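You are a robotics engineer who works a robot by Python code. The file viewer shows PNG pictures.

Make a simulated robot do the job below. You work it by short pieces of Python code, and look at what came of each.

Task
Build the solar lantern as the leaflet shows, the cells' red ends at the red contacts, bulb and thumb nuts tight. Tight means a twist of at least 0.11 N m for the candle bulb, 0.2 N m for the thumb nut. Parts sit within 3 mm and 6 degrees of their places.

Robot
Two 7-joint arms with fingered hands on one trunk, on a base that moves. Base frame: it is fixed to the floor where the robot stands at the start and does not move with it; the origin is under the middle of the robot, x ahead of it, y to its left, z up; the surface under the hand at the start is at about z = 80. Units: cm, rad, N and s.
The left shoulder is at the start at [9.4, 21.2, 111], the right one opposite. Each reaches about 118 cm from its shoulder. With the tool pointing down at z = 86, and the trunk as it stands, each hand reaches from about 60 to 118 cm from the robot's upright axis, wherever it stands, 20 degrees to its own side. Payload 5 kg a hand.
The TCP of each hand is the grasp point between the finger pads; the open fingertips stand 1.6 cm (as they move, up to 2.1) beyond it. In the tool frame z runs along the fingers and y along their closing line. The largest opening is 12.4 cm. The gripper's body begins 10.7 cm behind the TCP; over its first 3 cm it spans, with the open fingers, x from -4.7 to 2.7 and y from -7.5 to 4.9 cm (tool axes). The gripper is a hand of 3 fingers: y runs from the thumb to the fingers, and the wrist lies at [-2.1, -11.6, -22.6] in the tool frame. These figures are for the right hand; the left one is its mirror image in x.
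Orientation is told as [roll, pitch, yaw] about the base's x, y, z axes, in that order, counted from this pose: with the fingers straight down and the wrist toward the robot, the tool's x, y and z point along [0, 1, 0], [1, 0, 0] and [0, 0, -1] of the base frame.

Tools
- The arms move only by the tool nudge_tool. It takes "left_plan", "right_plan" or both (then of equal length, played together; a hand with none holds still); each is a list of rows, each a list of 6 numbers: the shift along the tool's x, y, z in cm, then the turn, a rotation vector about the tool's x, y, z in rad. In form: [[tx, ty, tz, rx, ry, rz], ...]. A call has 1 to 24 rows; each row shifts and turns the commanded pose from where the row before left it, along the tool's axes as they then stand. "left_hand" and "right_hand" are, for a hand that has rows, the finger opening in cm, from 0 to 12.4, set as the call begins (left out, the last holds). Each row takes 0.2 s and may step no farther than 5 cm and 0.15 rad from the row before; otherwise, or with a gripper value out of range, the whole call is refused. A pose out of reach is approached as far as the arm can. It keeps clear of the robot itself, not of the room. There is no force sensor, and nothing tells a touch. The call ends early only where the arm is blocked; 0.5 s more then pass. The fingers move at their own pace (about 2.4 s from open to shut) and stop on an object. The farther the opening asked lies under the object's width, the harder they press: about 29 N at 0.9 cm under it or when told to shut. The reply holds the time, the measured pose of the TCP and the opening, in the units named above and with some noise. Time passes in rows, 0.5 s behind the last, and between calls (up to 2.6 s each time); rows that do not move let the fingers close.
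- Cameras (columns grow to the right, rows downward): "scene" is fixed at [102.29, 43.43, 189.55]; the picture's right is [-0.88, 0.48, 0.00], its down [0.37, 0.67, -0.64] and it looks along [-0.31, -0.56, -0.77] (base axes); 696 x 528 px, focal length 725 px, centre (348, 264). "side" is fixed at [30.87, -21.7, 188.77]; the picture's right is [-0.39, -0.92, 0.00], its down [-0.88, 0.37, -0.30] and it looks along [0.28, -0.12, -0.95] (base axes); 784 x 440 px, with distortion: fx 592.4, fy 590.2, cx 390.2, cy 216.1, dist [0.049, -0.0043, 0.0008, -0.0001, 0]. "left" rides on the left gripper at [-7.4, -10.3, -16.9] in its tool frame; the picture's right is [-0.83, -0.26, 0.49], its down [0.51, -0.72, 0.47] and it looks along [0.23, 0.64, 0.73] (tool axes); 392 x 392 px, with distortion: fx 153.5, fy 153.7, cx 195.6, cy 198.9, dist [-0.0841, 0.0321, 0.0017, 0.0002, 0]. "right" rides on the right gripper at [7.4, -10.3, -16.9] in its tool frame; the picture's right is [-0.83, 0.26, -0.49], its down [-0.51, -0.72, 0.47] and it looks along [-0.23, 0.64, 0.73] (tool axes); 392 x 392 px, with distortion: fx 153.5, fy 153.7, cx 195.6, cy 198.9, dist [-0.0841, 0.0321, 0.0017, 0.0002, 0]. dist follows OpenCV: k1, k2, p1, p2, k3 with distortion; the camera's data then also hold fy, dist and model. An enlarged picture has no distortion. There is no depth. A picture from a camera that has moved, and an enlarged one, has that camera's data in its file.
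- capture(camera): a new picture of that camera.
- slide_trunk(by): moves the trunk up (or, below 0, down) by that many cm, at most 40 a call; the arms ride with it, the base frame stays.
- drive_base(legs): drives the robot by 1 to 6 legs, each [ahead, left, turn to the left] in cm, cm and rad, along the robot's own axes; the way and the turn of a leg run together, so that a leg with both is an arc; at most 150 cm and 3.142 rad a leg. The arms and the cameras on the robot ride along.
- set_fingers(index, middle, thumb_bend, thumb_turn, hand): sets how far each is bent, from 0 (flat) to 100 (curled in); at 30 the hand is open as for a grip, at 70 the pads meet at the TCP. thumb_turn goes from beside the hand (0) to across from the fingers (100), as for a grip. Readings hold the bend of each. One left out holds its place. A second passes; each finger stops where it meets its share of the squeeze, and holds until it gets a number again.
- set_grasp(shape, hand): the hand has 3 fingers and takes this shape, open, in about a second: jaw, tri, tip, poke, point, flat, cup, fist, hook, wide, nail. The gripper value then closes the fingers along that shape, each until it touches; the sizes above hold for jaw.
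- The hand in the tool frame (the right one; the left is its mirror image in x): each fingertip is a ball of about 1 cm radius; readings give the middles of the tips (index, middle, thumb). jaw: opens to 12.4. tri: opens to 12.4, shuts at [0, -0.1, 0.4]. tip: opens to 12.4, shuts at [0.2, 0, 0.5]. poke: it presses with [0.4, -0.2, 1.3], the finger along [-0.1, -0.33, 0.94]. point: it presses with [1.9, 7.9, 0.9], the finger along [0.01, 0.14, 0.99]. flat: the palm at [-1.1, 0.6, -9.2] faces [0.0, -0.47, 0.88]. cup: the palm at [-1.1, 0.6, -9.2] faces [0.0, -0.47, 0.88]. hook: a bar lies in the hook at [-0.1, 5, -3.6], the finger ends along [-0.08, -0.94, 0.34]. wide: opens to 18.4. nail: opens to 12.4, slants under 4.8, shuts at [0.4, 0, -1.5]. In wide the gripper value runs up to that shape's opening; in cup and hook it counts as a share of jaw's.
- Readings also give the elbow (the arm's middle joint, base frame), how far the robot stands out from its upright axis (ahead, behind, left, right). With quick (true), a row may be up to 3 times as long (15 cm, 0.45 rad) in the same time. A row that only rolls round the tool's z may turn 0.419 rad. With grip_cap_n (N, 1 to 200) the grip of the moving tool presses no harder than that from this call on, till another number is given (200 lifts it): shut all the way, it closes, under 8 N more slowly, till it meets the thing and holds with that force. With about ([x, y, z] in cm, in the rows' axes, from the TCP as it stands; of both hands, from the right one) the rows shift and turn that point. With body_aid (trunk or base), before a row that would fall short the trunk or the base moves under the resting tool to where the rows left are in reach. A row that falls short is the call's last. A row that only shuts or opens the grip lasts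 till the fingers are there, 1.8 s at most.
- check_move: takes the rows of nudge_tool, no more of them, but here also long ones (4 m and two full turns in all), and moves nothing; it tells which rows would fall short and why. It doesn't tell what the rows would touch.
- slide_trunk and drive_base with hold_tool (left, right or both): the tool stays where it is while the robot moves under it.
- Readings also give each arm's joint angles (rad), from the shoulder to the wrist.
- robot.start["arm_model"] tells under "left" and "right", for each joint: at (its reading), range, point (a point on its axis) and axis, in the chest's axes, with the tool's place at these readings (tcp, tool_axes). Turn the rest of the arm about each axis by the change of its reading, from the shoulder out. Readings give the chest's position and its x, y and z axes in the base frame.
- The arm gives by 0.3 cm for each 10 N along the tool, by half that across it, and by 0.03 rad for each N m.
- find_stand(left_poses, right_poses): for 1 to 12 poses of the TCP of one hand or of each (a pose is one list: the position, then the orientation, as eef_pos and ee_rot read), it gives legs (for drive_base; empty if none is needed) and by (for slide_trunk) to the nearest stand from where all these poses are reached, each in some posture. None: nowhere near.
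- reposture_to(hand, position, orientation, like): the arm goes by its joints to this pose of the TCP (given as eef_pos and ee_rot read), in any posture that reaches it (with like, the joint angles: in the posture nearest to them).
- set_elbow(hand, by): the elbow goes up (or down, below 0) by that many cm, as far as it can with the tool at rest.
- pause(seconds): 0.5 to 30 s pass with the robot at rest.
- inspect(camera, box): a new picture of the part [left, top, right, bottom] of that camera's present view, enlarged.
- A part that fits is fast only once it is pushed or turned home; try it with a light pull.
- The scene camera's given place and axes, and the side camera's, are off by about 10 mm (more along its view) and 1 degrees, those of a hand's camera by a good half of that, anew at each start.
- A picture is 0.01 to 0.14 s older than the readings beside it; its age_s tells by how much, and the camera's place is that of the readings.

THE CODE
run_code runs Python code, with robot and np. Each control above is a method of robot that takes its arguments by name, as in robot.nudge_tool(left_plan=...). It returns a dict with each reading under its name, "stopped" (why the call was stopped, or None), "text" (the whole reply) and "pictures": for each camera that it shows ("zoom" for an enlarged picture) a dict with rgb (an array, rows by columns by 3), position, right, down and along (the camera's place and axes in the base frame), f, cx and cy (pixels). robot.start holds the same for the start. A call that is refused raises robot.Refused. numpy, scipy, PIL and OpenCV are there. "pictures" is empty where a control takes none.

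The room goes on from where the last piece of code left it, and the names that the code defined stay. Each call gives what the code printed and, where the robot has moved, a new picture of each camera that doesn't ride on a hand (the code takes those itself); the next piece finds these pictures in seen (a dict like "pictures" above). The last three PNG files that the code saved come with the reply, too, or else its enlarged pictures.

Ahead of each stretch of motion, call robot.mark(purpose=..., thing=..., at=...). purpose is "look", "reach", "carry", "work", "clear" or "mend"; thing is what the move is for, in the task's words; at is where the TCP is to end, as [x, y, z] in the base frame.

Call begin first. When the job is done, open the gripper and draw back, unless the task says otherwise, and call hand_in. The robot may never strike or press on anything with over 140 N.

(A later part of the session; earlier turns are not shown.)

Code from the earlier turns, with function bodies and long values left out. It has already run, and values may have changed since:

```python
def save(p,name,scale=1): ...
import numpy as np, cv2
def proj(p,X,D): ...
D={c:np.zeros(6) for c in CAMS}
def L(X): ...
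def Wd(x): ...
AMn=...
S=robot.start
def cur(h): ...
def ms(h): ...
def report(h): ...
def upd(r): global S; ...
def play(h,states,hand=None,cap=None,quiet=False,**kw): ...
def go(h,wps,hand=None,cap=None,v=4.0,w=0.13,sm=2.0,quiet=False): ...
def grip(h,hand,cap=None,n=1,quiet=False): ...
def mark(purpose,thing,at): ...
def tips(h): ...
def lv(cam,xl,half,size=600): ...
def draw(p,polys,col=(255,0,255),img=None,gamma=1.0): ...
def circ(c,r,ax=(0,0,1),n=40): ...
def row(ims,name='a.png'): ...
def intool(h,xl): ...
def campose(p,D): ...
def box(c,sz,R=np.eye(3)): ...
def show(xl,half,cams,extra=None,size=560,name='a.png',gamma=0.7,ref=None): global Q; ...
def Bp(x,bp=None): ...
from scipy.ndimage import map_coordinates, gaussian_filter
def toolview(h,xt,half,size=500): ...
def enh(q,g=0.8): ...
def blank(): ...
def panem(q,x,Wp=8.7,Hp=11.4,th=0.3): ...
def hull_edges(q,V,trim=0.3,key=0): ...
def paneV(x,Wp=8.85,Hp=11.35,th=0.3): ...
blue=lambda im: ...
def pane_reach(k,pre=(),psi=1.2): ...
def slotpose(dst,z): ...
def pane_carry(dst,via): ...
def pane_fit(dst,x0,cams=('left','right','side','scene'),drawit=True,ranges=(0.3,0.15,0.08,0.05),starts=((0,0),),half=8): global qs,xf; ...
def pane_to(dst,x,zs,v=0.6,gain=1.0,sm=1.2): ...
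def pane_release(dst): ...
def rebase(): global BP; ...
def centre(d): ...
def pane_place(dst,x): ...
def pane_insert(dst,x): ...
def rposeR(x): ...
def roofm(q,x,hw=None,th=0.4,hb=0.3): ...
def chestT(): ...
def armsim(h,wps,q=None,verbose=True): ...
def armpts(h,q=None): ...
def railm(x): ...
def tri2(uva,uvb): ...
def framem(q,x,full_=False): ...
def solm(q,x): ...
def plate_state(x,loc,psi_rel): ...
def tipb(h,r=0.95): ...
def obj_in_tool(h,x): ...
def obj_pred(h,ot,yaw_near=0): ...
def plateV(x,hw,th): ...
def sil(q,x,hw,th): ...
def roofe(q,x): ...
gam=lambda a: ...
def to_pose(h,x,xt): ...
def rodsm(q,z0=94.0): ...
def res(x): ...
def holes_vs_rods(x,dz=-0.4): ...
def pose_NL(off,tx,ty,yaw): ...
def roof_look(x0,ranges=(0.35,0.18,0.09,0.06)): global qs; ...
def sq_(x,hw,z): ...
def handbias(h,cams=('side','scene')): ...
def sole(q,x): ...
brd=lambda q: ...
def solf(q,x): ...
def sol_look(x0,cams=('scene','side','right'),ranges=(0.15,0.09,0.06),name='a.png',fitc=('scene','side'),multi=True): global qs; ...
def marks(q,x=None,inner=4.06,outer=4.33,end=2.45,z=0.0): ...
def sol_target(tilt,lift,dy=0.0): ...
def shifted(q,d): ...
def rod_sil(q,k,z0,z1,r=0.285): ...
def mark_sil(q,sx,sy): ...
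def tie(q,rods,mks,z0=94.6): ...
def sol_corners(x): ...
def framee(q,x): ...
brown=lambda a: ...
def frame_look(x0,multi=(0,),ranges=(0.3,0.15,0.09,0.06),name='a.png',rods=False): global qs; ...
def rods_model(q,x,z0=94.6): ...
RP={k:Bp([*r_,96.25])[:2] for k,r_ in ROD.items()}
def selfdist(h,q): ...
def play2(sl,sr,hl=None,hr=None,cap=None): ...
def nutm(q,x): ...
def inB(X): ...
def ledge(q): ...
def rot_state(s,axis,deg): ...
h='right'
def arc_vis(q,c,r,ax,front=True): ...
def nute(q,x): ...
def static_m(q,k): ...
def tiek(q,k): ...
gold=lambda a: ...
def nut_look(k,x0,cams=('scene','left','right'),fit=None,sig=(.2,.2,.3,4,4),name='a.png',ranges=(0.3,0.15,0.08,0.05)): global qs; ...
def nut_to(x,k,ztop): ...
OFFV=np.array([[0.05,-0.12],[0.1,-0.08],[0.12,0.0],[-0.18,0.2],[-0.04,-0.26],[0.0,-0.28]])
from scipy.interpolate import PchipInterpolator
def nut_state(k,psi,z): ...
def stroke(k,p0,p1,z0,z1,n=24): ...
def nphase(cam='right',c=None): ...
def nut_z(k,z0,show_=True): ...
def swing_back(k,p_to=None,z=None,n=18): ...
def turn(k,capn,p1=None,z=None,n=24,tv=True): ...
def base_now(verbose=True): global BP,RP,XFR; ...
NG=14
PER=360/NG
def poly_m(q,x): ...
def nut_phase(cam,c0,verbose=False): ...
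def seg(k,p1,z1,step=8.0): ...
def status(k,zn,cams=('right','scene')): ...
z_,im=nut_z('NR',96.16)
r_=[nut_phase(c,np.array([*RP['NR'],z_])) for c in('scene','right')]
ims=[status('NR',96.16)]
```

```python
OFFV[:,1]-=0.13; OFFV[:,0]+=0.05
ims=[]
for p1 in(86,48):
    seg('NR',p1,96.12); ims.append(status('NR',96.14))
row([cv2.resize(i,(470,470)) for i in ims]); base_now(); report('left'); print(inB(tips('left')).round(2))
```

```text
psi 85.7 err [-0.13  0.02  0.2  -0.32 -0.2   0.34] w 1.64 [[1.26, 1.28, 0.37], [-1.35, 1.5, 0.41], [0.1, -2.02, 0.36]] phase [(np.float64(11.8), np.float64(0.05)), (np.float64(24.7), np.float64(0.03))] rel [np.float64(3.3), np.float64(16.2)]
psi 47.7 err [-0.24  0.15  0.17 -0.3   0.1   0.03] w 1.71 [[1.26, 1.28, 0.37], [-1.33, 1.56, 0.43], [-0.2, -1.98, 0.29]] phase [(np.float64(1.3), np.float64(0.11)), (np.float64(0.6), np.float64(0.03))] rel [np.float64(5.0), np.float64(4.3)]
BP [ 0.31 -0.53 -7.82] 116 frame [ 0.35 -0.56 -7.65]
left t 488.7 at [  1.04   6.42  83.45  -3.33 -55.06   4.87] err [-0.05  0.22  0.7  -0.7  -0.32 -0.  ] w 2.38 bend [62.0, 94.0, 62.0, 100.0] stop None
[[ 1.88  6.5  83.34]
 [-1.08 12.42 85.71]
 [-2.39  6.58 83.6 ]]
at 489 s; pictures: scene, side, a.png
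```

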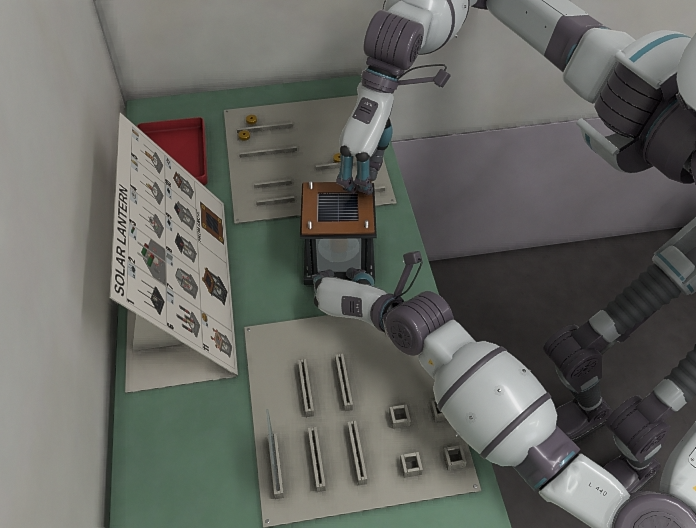

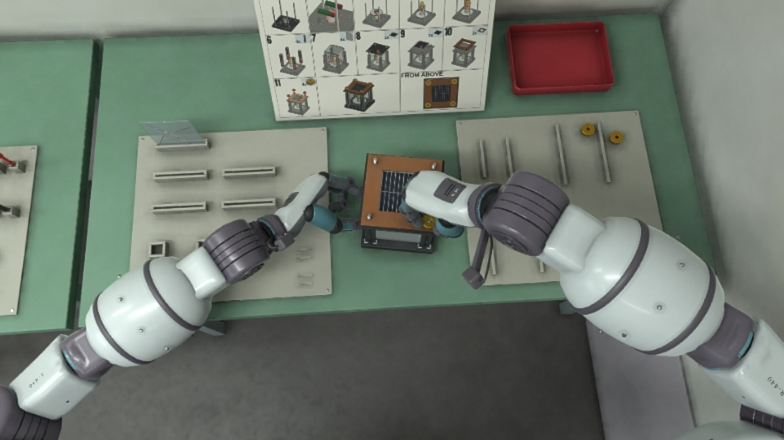

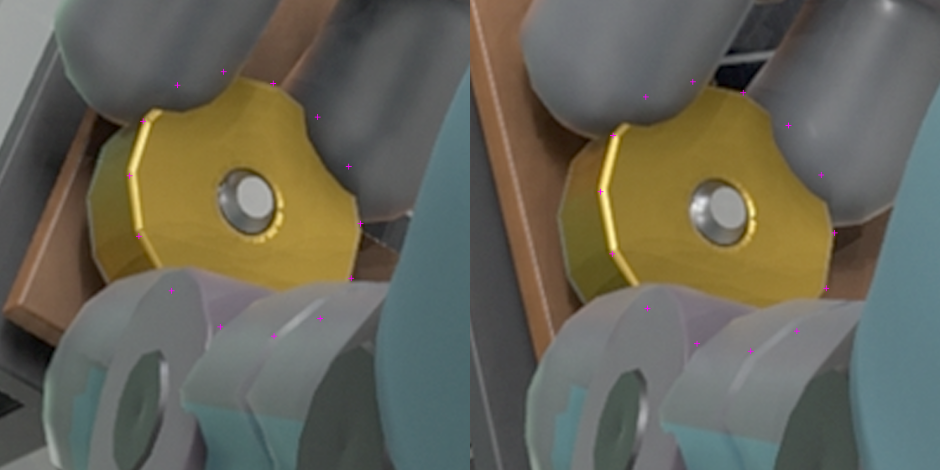

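```python
def basebox(q): return [Bp(p) for p in box([0,0,81.1],[13.5,13.5,1.8])]+[Bp(np.array([[-4.1,5.15,82],[4.1,5.15,82]]))]
show(Bp([0,6,83]),8,['scene','left'],extra=basebox,ref=tipb('left'),size=850,name='a.png')
show(Bp([-3,0,84]),10,['side'],extra=basebox,ref=tipb('left'),size=900,name='b.png'); print(S['left_fingertips'],S['left_bend'])
```

```text
[[-0.3, 2.07, 0.54], [1.28, -0.55, -5.79], [-0.22, -2.19, 0.16]] [62.0, 94.0, 62.0, 100.0]
at 489 s; pictures: a.png, b.png
```

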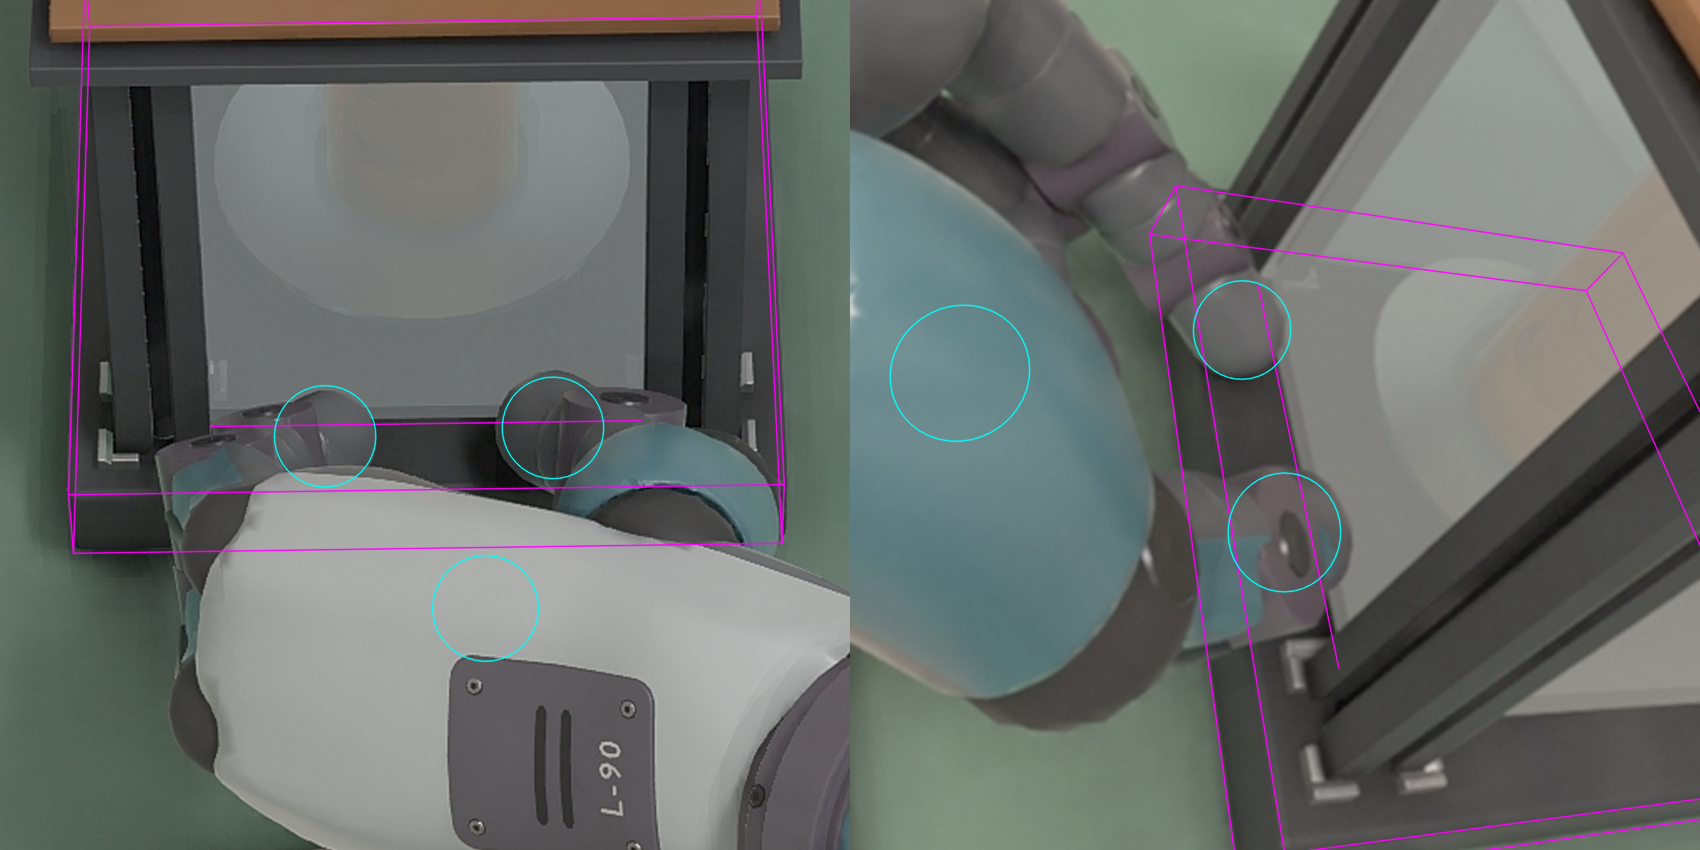

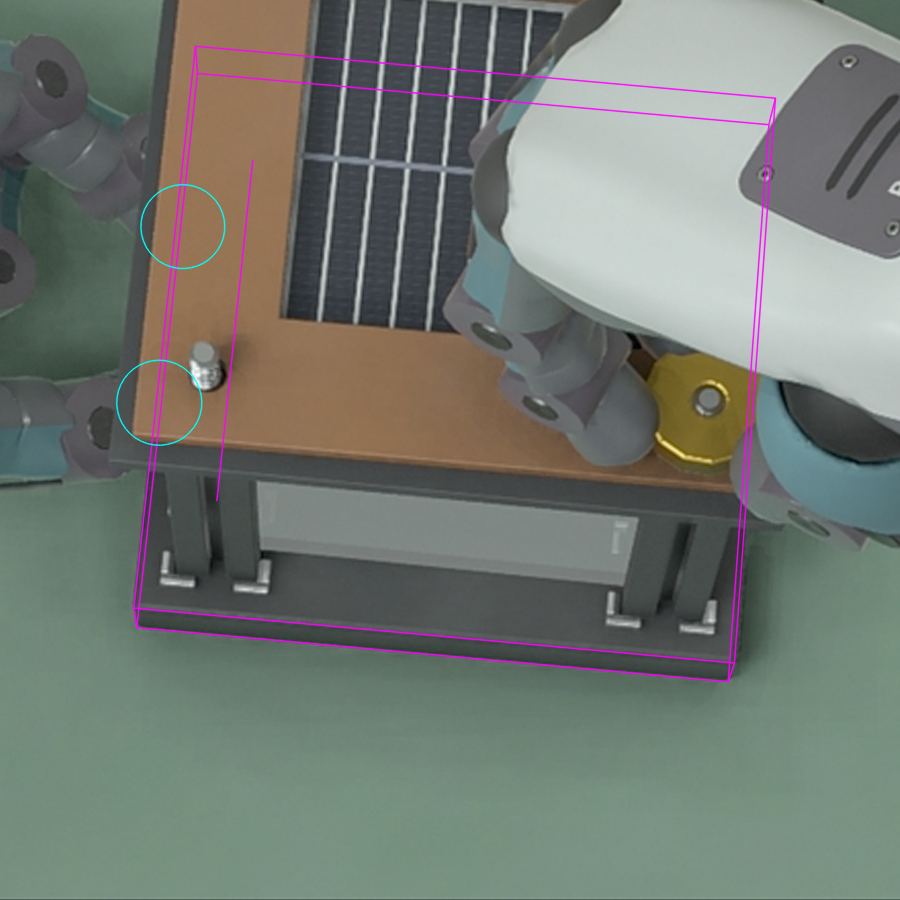

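```python
Pl,Al=armpts('left'); w_=Pl[5]; f_=Al[4]*np.sign(Al[4]@(Pl[3]-w_)); print('elbow',L(S['left_elbow']).round(1),'wrist',w_.round(1),[(w_+f_*d).round(1).tolist() for d in(14,20)])
handbias('left')
show([-8,30,85],14,['scene','side'],size=800,name='a.png')
```

```text
elbow [-34.5  62.7  88.9] wrist [-8.9 26.7 95. ] [[-16.1, 38.5, 92.7], [-19.2, 43.6, 91.7]]
at 489 s; pictures: b.png, a.png
```

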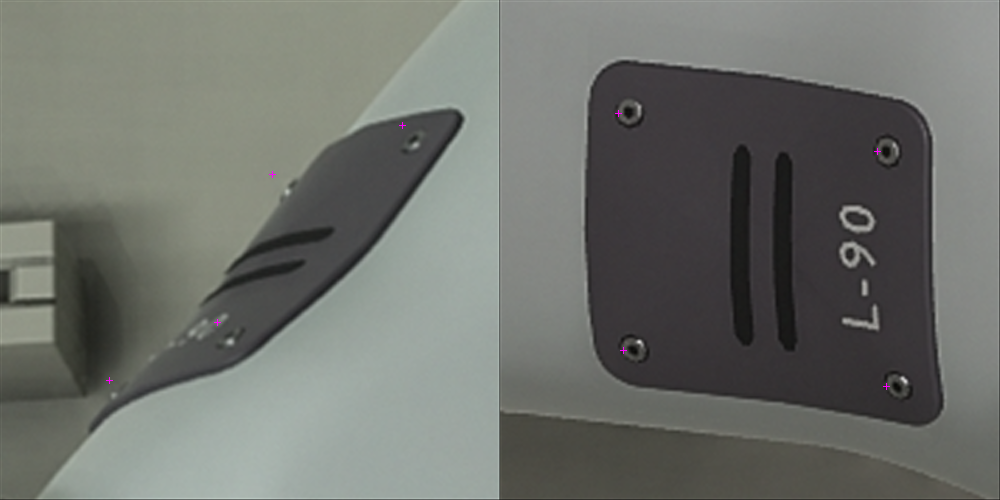

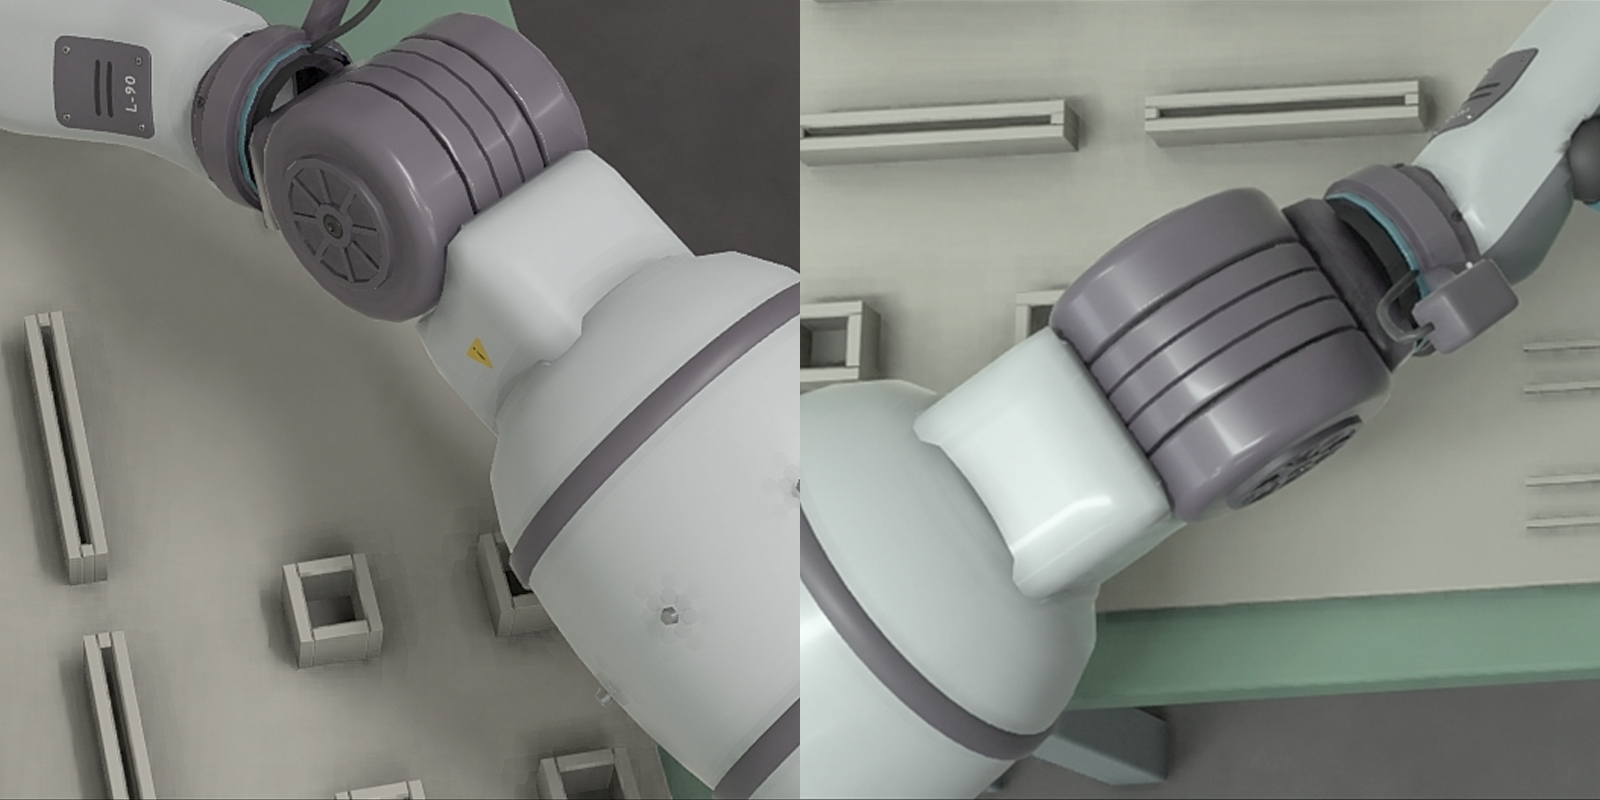

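```python
grip(h,0,cap=22,n=2)
ims=[]
for p1 in(10,-28):
    seg('NR',p1,96.12); ims.append(status('NR',96.13))
row([cv2.resize(i,(470,470)) for i in ims]); base_now(); report('left')
```

```text
right t 489.6 at [-5.54 -4.71 96.28 47.7   0.11  0.01] err [-0.24  0.13  0.16 -0.3   0.11  0.01] w 1.4 bend [70.0, 68.0, 64.0, 100.0] stop None
psi 9.9 err [-0.38  0.29  0.23 -0.13  0.05 -0.13] w 1.26 [[1.28, 1.11, 0.39], [-1.21, 1.46, 0.38], [-0.04, -1.66, 0.31]] phase [(np.float64(16.8), np.float64(0.04)), (np.float64(14.0), np.float64(0.04))] rel [np.float64(7.0), np.float64(4.2)]
psi -27.7 err [-0.25  0.34  0.11  0.28  0.2  -0.21] w 1.25 [[1.28, 1.11, 0.39], [-1.36, 1.32, 0.48], [-0.04, -1.66, 0.31]] phase [(np.float64(4.7), np.float64(0.09)), (np.float64(3.3), np.float64(0.08))] rel [np.float64(6.7), np.float64(5.3)]
BP [ 0.36 -0.57 -7.38] 87 frame [ 0.4  -0.61 -7.25]
left t 493.0 at [  0.99   6.37  83.49  -3.38 -55.17   4.68] err [-0.1   0.17  0.74 -0.74 -0.42 -0.19] w 2.38 bend [62.0, 94.0, 62.0, 100.0] stop None
at 493 s; pictures: scene, side, a.png
```

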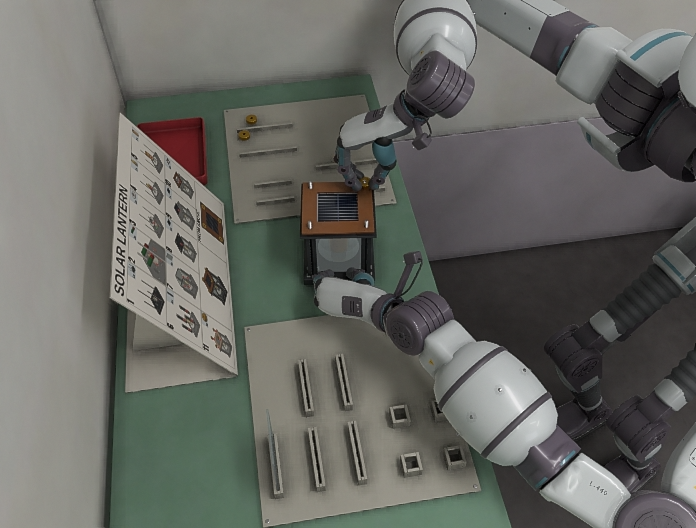

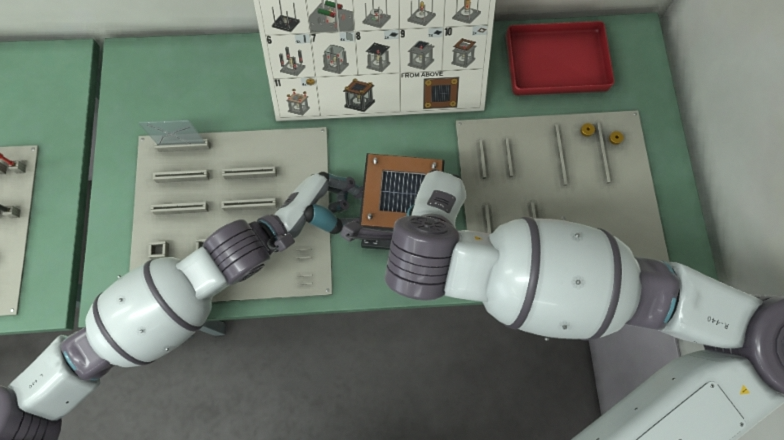

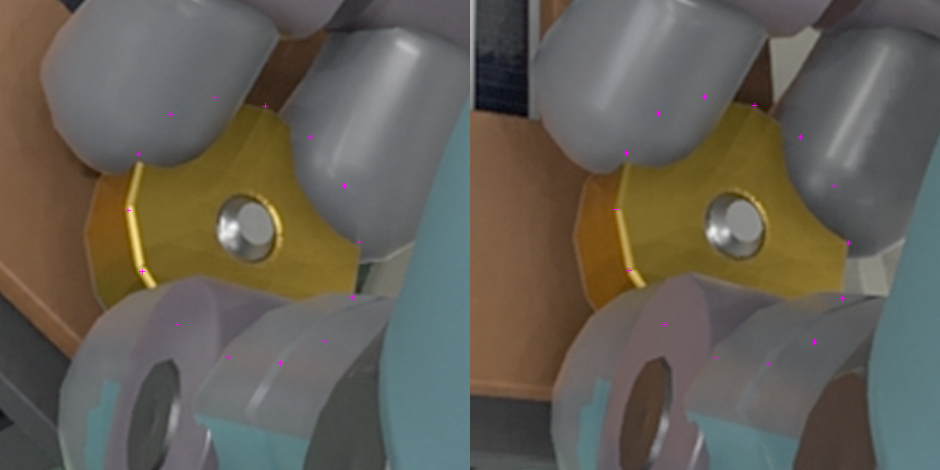

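```python
OFFP=[-90,-40,10,50,90,125,160,200,220]
OFFV=np.array([[0.03,0.02],[-0.05,0.12],[-0.12,0.14],[-0.16,0.2],[-0.22,0.14],[-0.17,0.03],[-0.05,-0.08],[0.06,-0.14],[0.1,-0.16]])
ims=[]
for p1 in(-70,):
    seg('NR',p1,96.12); ims.append(status('NR',96.1))
row([cv2.resize(i,(470,470)) for i in ims]); base_now(); report('left'); handbias(h)
```

```text
psi -70.2 err [ 0.23  0.2   0.21 -0.24 -0.23 -0.4 ] w 1.02 [[1.19, 0.56, 0.27], [-1.2, 1.63, 0.58], [0.4, -1.42, 0.24]] phase [(np.float64(15.6), np.float64(0.05)), (np.float64(13.7), np.float64(0.02))] rel [np.float64(8.7), np.float64(6.8)]
BP [ 0.36 -0.6  -7.3 ] 87 frame [ 0.4  -0.65 -7.31]
left t 495.0 at [  1.06   6.34  83.43  -3.37 -55.27   4.84] err [-0.03  0.14  0.68 -0.73 -0.52 -0.03] w 2.37 bend [63.0, 94.0, 62.0, 100.0] stop None
at 495 s; pictures: scene, side, a.png, b.png
```

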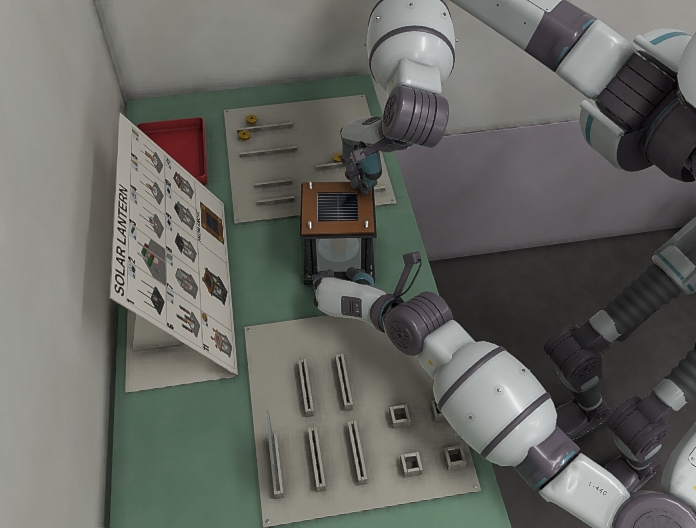

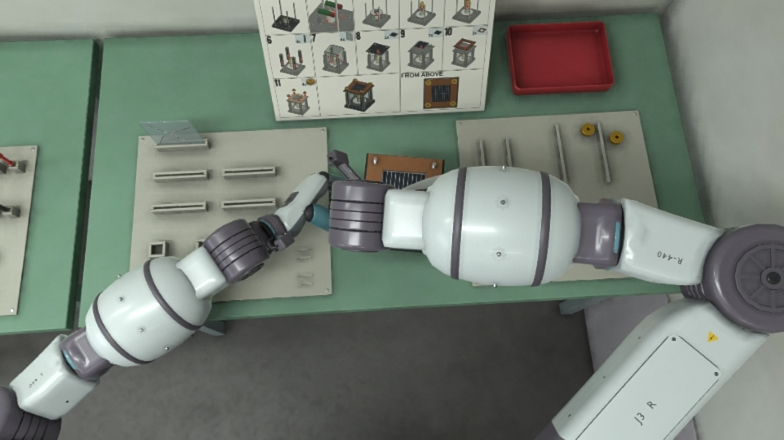

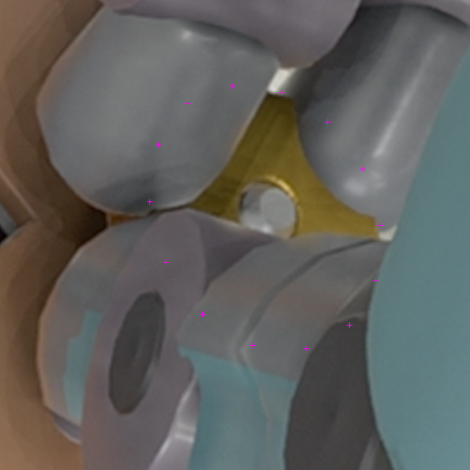

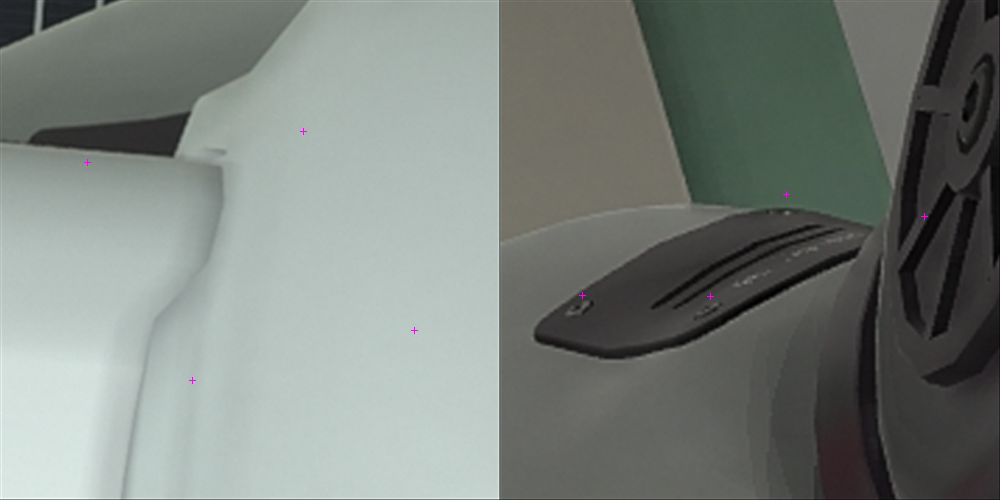

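```python
swing_back('NR',z=96.22,n=22); base_now(); z_,im=nut_z('NR',96.12)
r_=[nut_phase(c,np.array([*RP['NR'],z_])) for c in('scene','right')]; print([(round(r[0],1),round(r[1],3)) for r in r_])
row([im,draw(lv('left',[*RP['NR'],95.4],2.2,620),[],gamma=0.7),enh(toolview(h,np.array([-0.1,-0.1,0.5]),3.0,620))]); handbias(h)
print(AMn['right']['R'].T@(AMn['right']['ax'][6]),AMn['right']['R'].T@(AMn['right']['pt'][6]-AMn['right']['tcp']))
```

```text
right t 501.5 at [ -5.27  -4.97  96.45 199.62  -0.18   0.18] err [-0.09  0.09  0.23 -0.38 -0.18  0.18] w 3.93 bend [58.0, 58.0, 57.0, 100.0] stop None
BP [ 0.29 -0.64 -7.7 ] 111 frame [ 0.33 -0.68 -7.62]
nut top z 96.095 dx -0.03 inl 56
[(np.float64(6.3), np.float64(0.082)), (np.float64(8.2), np.float64(0.054))]
[0.    0.602 0.799] [ -2.14   -8.268 -18.156]
at 501 s; pictures: scene, side, a.png, b.png
```

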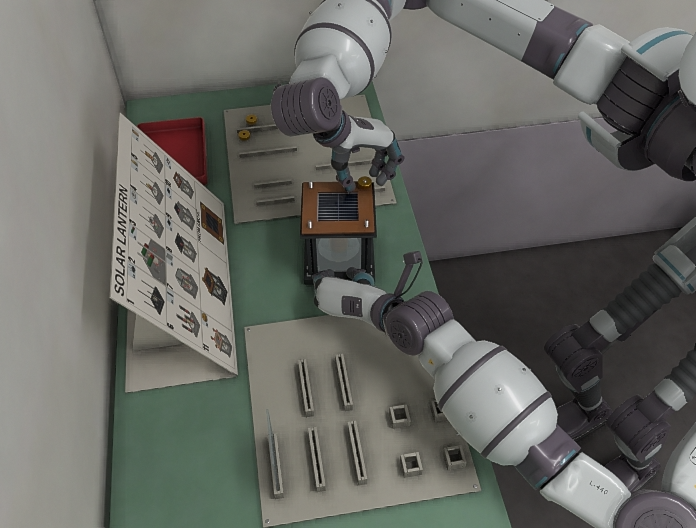

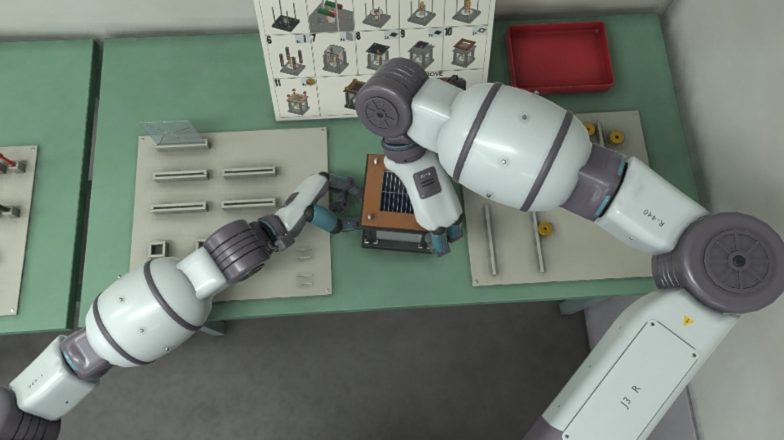

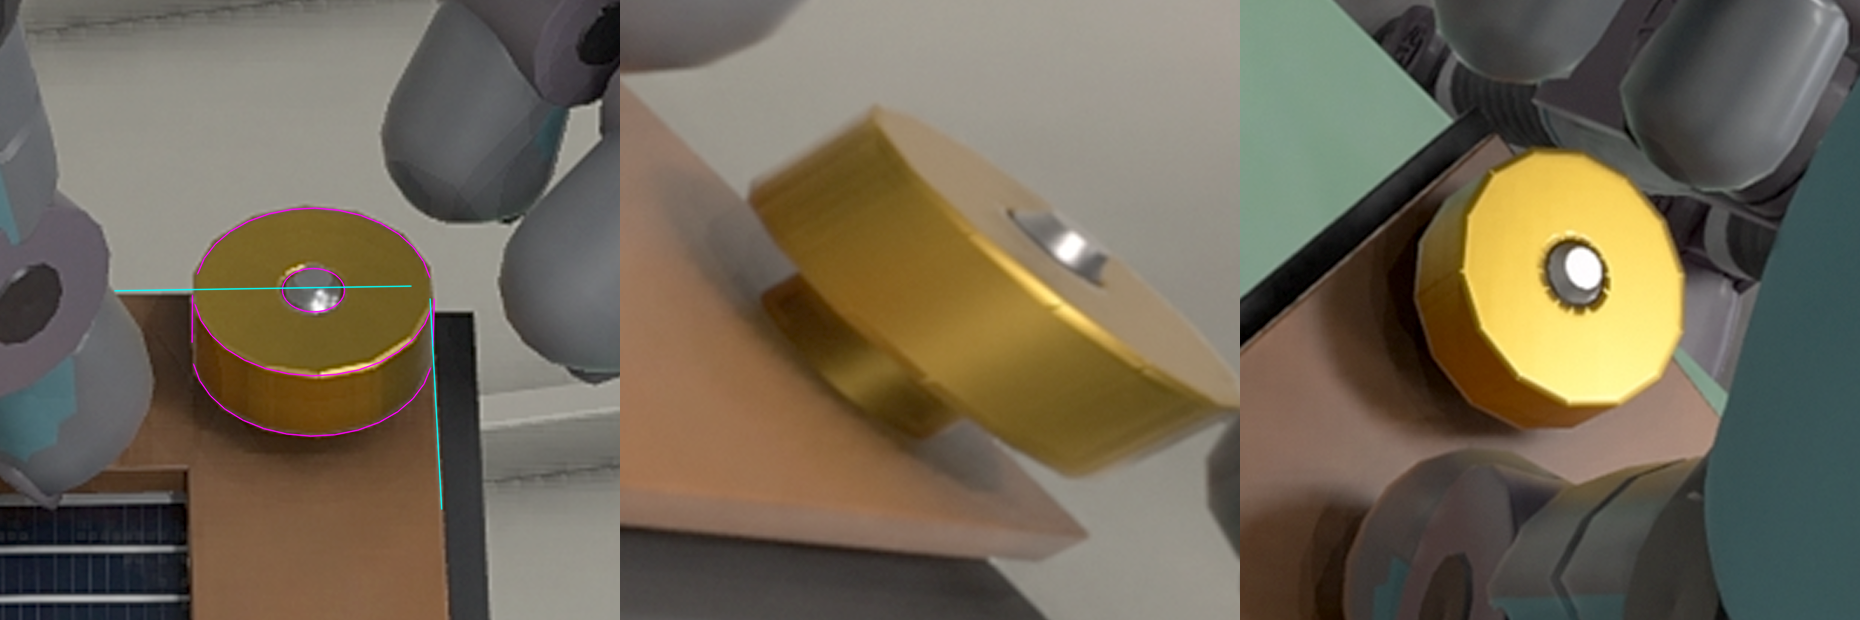

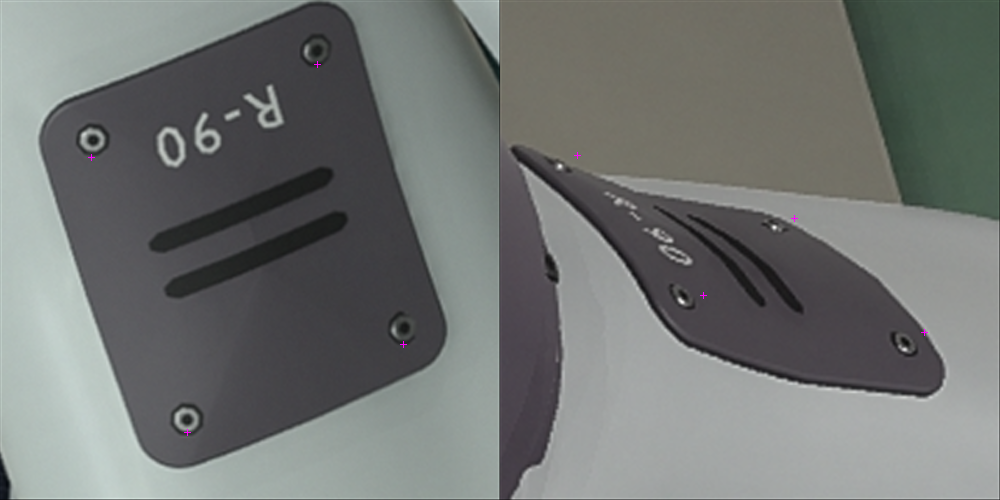

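```python
BIASP=[-90,-70,-6,88,200,220]; BIASV=np.array([[0.03,0.1],[0.03,0.1],[-0.04,0.05],[0.15,-0.14],[0.19,0.0],[0.19,0.02]])
NTIP=np.array([0.1,-0.08]); ERR=np.array([-0.07,0.08])
def nut_state(k,psi,z):
    a=np.radians(psi); tx_=np.array([-np.sin(a),np.cos(a)]); ty_=np.array([np.cos(a),np.sin(a)])
    o=-(NTIP[0]*tx_+NTIP[1]*ty_)-PchipInterpolator(BIASP,BIASV)(psi)-ERR
    return np.array([RP[k][0]+o[0],RP[k][1]+o[1],z,psi,0,0])
print([(p,(nut_state('NR',p,0)[:2]-RP['NR']).round(2).tolist()) for p in(200,160,125,90,50,10,-30,-70)])
mark('mend','thumb nut',nut_state('NR',200,96.3))
go(h,[nut_state('NR',200,98.7)],v=1.5,sm=1,quiet=True)
upd(robot.set_grasp(shape='tip',hand='right'))
c=cur(h); play(h,[c]*1,hand=3.8,quiet=True); go(h,[nut_state('NR',200,96.15)],v=0.8,sm=1.5); print(S['right_fingertips'])
print('nut in tool (readings)',intool(h,[*RP['NR'],96.095]).round(2))
show([*RP['NR'],95.8],4,['scene','left','right'],ref=tipb(h),extra=lambda q:nute(q,[*RP['NR'],96.095,0,0]),size=620); handbias(h)
```

```text
[(200, [-0.23, -0.01]), (160, [-0.16, 0.1]), (125, [-0.06, 0.16]), (90, [0.02, 0.14]), (50, [0.12, -0.0]), (10, [0.19, -0.19]), (-30, [0.11, -0.28]), (-70, [-0.03, -0.29])]
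right t 507.1 at [ -5.59  -4.72  96.39 199.66  -0.14   0.13] err [-0.03  0.22  0.24 -0.34 -0.14  0.13] w 3.62 bend [56.0, 93.0, 58.0, 100.0] stop None
[[0.15, 2.94, 0.65], [-1.31, -0.51, -5.6], [0.01, -3.07, 0.43]]
nut in tool (readings) [ 0.28 -0.17  0.3 ]
at 507 s; pictures: scene, side, a.png, b.png
```

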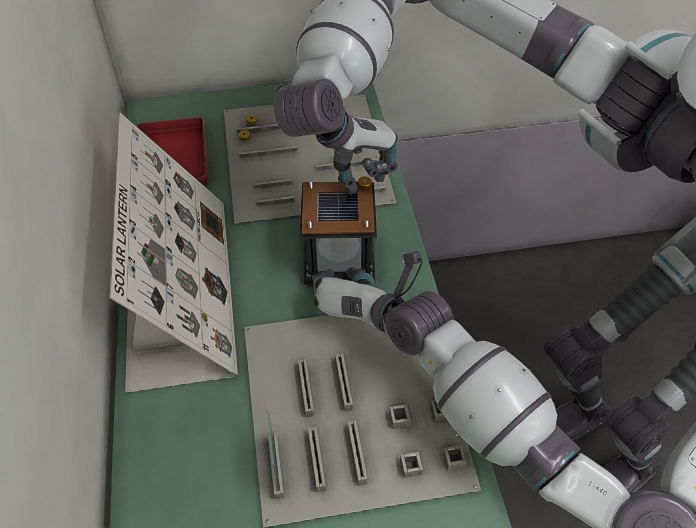

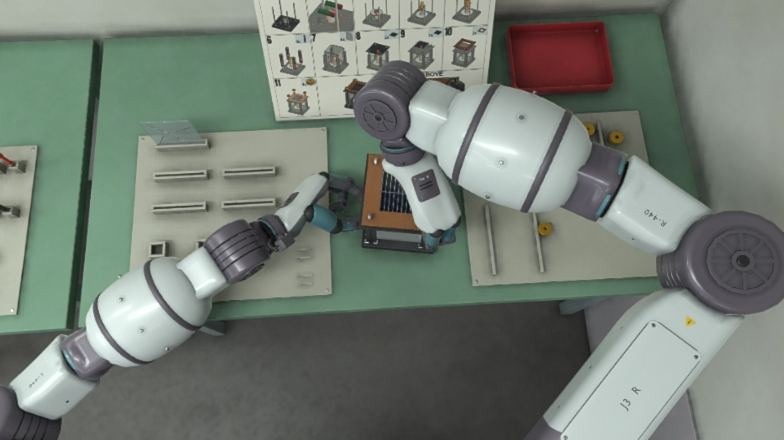

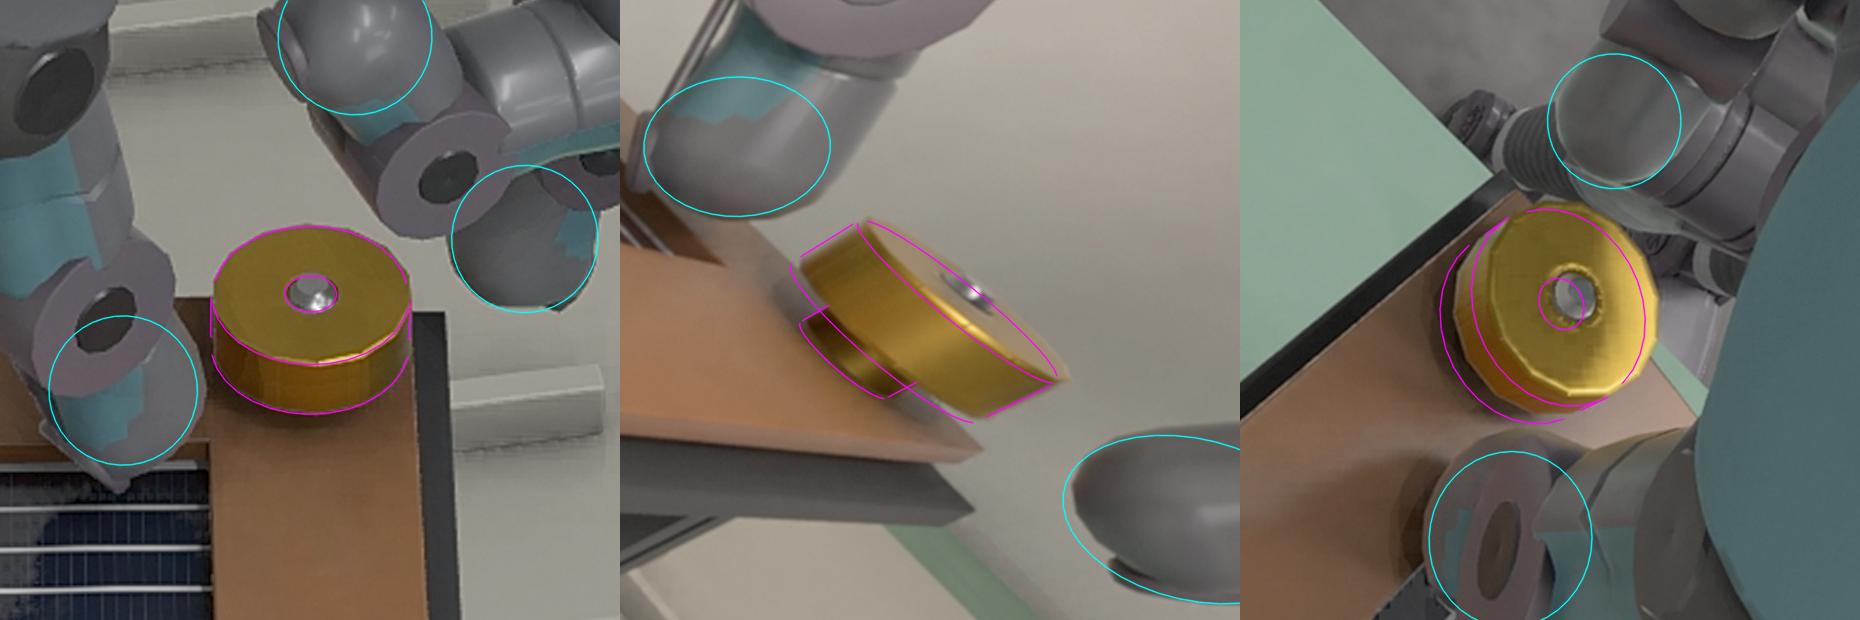

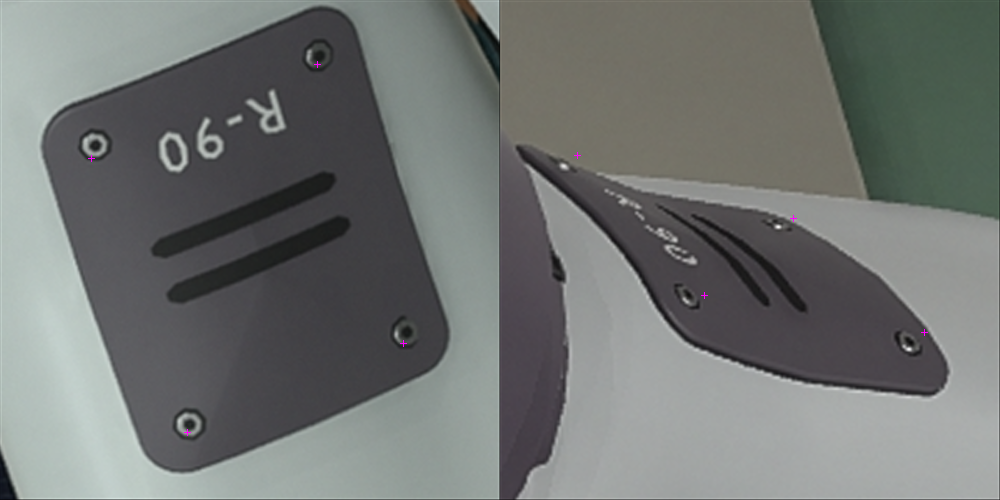

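```python
def nut_phase(cam,c0,verbose=False):
    q=lv(cam,np.array(c0)-[0,0,0.4],2.3,560); cm=L(campose(q,D)[0]); az=np.degrees(np.arctan2(*(cm-c0)[[1,0]]))
    a=q['rgb'].astype(float); m=gaussian_filter(((a[...,1]-a[...,2])/(a[...,0]+10)>0.40).astype(float),2.5)>0.12
    F=gaussian_filter(a,(1.3,1.3,0)); G=np.sqrt(sum(np.gradient(F[...,i],axis=ax)**2 for i in range(3) for ax in(0,1))); G=G/(gaussian_filter(G,9)+0.6)*m
    t=np.linspace(0.0,1.0,8)[:,None]; x=np.array(c0,float)
    def pts(ph,r):
        a=np.radians(ph+PER*np.arange(NG+1)); V=x+r*np.stack([np.cos(a),np.sin(a),0*a],1); mid=(np.degrees(a[:-1])+PER/2-az+180)%360-180; P_=[]
        for i in range(NG):
            seg_=V[i]*(1-t)+V[i+1]*t; P_.append(seg_+[0,0,-0.03])
            if abs(mid[i])<80: P_.append(seg_-[0,0,0.88])
        return proj(q,Wd(np.concatenate(P_)),D)
    hole=proj(q,Wd(circ(x,0.35,n=24)),D); base=np.concatenate([pts(0,1.29),pts(PER/2,1.29),hole,hole,hole]); Gs=gaussian_filter(G,2.5)
    rng_=range(-40,41,2) if cam!='scene' else range(-14,15,2)
    _,ox,oy=max((map_coordinates(Gs,[base[:,1]+dy,base[:,0]+dx],order=0,mode='nearest').mean(),dx,dy) for dx in rng_ for dy in rng_)
    phs=np.arange(0,PER,PER/16); sc=[]
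    for ph in phs:
        b=0
        for r in(1.28,1.3):
            uv=pts(ph,r)
            for dx in(-3,-1,1,3):
                for dy in(-3,-1,1,3): b=max(b,map_coordinates(G,[uv[:,1]+oy+dy,uv[:,0]+ox+dx],order=1,mode='nearest').mean())
        sc.append(b)
    z=np.sum((np.array(sc)-np.mean(sc))*np.exp(1j*np.radians(phs*NG))); ph=np.degrees(np.angle(z))/NG%PER
    im=np.ascontiguousarray((255*(a/255)**0.7).astype(np.uint8))
    for u in proj(q,Wd(poly_m(q,[*x,ph])),D)+[ox,oy]: cv2.drawMarker(im,(int(round(u[0])),int(round(u[1]))),(255,0,255),cv2.MARKER_CROSS,7,1)
    return ph,abs(z)/len(phs)/np.mean(sc)*2,im
def status(k,zn,cams=('right','scene')):
    m=ms(h); c=cur(h); rs=[nut_phase(cm,np.array([*RP[k],zn])) for cm in cams]; f=S['right_fingertips']
    print('psi %.1f'%m[3],'err',(m-c).round(2),'w',S['right_width'],f[0],f[2],'phase',[(round(float(r[0]),1),round(float(r[1]),2)) for r in rs],'rel',[round(float((r[0]-m[3])%PER),1) for r in rs]); return [r[2] for r in rs]
def grid(ims,name='a.png',s=380): save(np.concatenate([np.concatenate([cv2.resize(i[j],(s,s),interpolation=cv2.INTER_AREA) for i in ims],1) for j in range(len(ims[0]))],0),name)
ERR=np.array([-0.07,0.13])
mark('work','thumb nut',nut_state('NR',160,96.15))
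c=nut_state('NR',200,96.15)+[0,-0.05,0,0,0,0]; play(h,[c]*5,hand=0,cap=25,quiet=True); ims=[status('NR',96.095)]
for p1 in(180,160):
    seg('NR',p1,96.1,step=6); ims.append(status('NR',96.09))
grid(ims,s=500); base_now()
```

```text
code180:26: RuntimeWarning: invalid value encountered in scalar divide
  return ph,abs(z)/len(phs)/np.mean(sc)*2,im
psi 199.5 err [ 0.09 -0.05  0.26 -0.47 -0.12  0.12] w 0.0 [0.63, -0.53, 0.17] [-0.52, -0.69, 0.08] phase [(0.0, nan), (24.3, 0.02)] rel [6.2, 4.7]
psi 179.6 err [ 0.13 -0.02  0.08 -0.38 -0.25 -0.15] w 0.0 [0.57, -0.62, 0.12] [-0.71, -0.52, 0.03] phase [(19.9, 1.85), (10.2, 0.05)] rel [20.3, 10.5]
psi 159.7 err [ 0.05  0.02  0.11 -0.31 -0.18  0.09] w 0.0 [0.61, -0.87, 0.02] [-0.61, -0.29, -0.01] phase [(24.9, 0.14), (11.6, 0.13)] rel [19.5, 6.2]
BP [ 0.21 -0.45 -7.93] 46 frame [ 0.16 -0.47 -7.86]
at 513 s; pictures: scene, side, a.png
```

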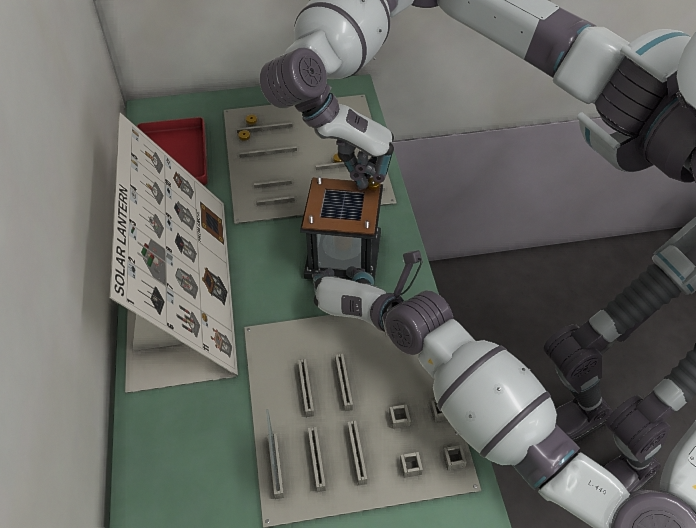

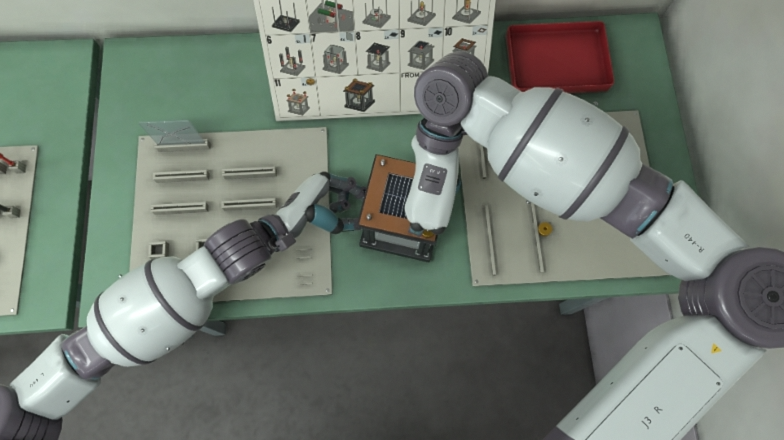

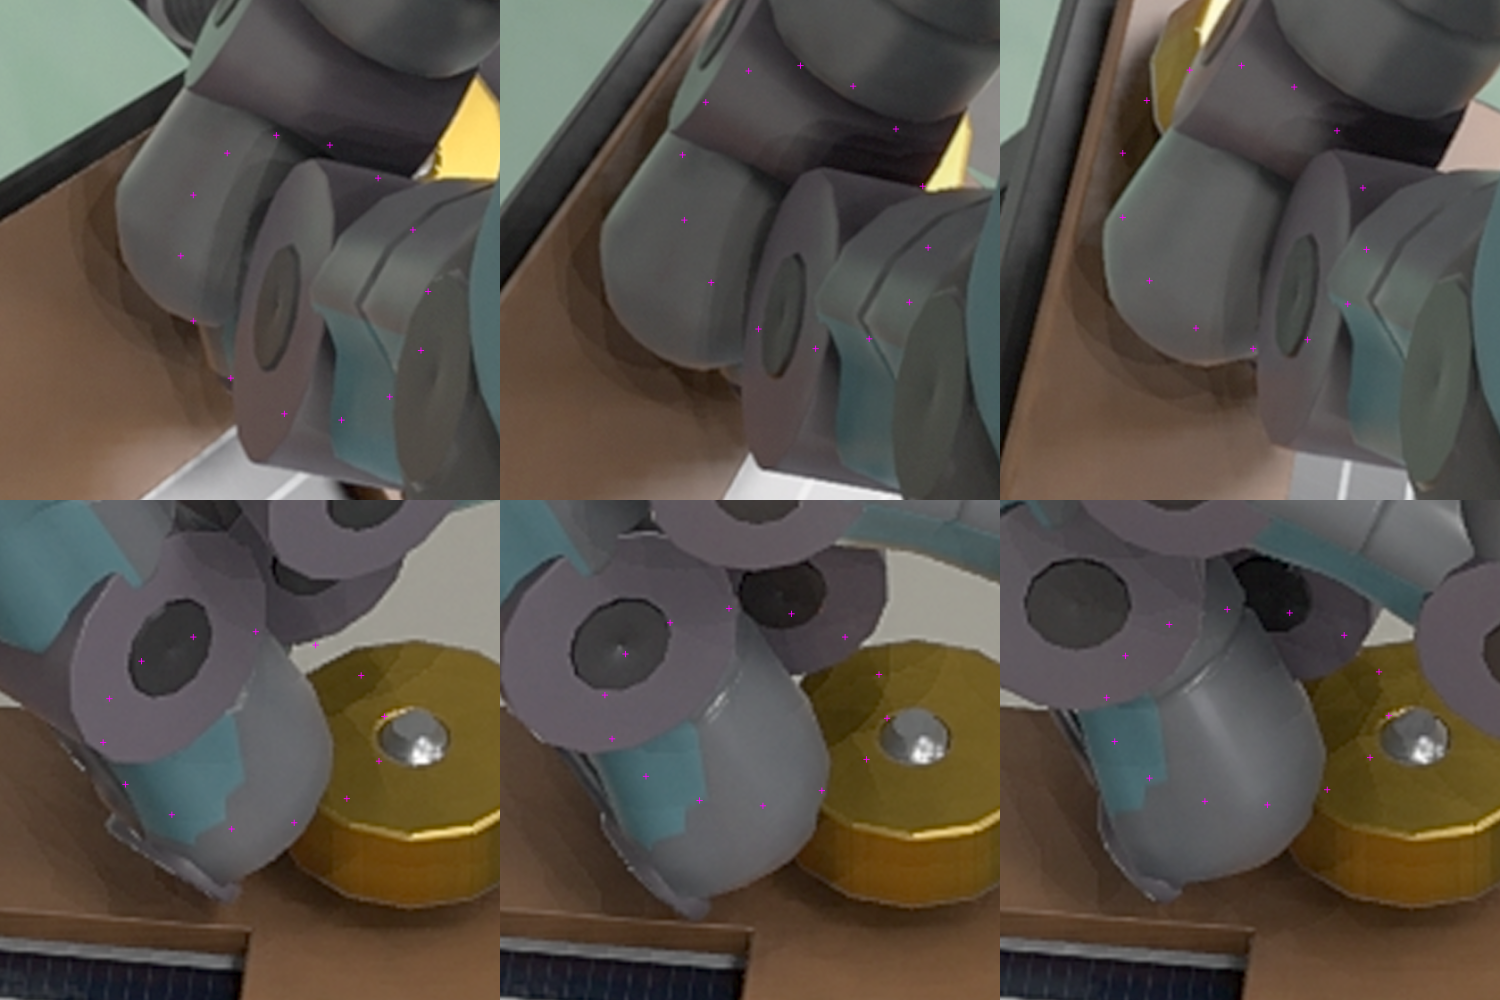

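```python
show([0,-1,89],12,['scene','side'],size=900,name='a.png',ref=tipb(h))
show([0,-1,90],11,['left'],size=900,name='b.png'); report('left'); report('right')
```

```text
left t 512.7 at [  0.94   6.11  83.32  -3.33 -55.22   4.83] err [-0.15 -0.08  0.57 -0.7  -0.47 -0.03] w 2.35 bend [63.0, 94.0, 62.0, 100.0] stop None
right t 512.7 at [ -5.43  -4.85  96.21 159.69  -0.18   0.09] err [ 0.05  0.02  0.11 -0.31 -0.18  0.09] w 0.0 bend [74.0, 100.0, 70.0, 100.0] stop None
at 513 s; pictures: a.png, b.png
```

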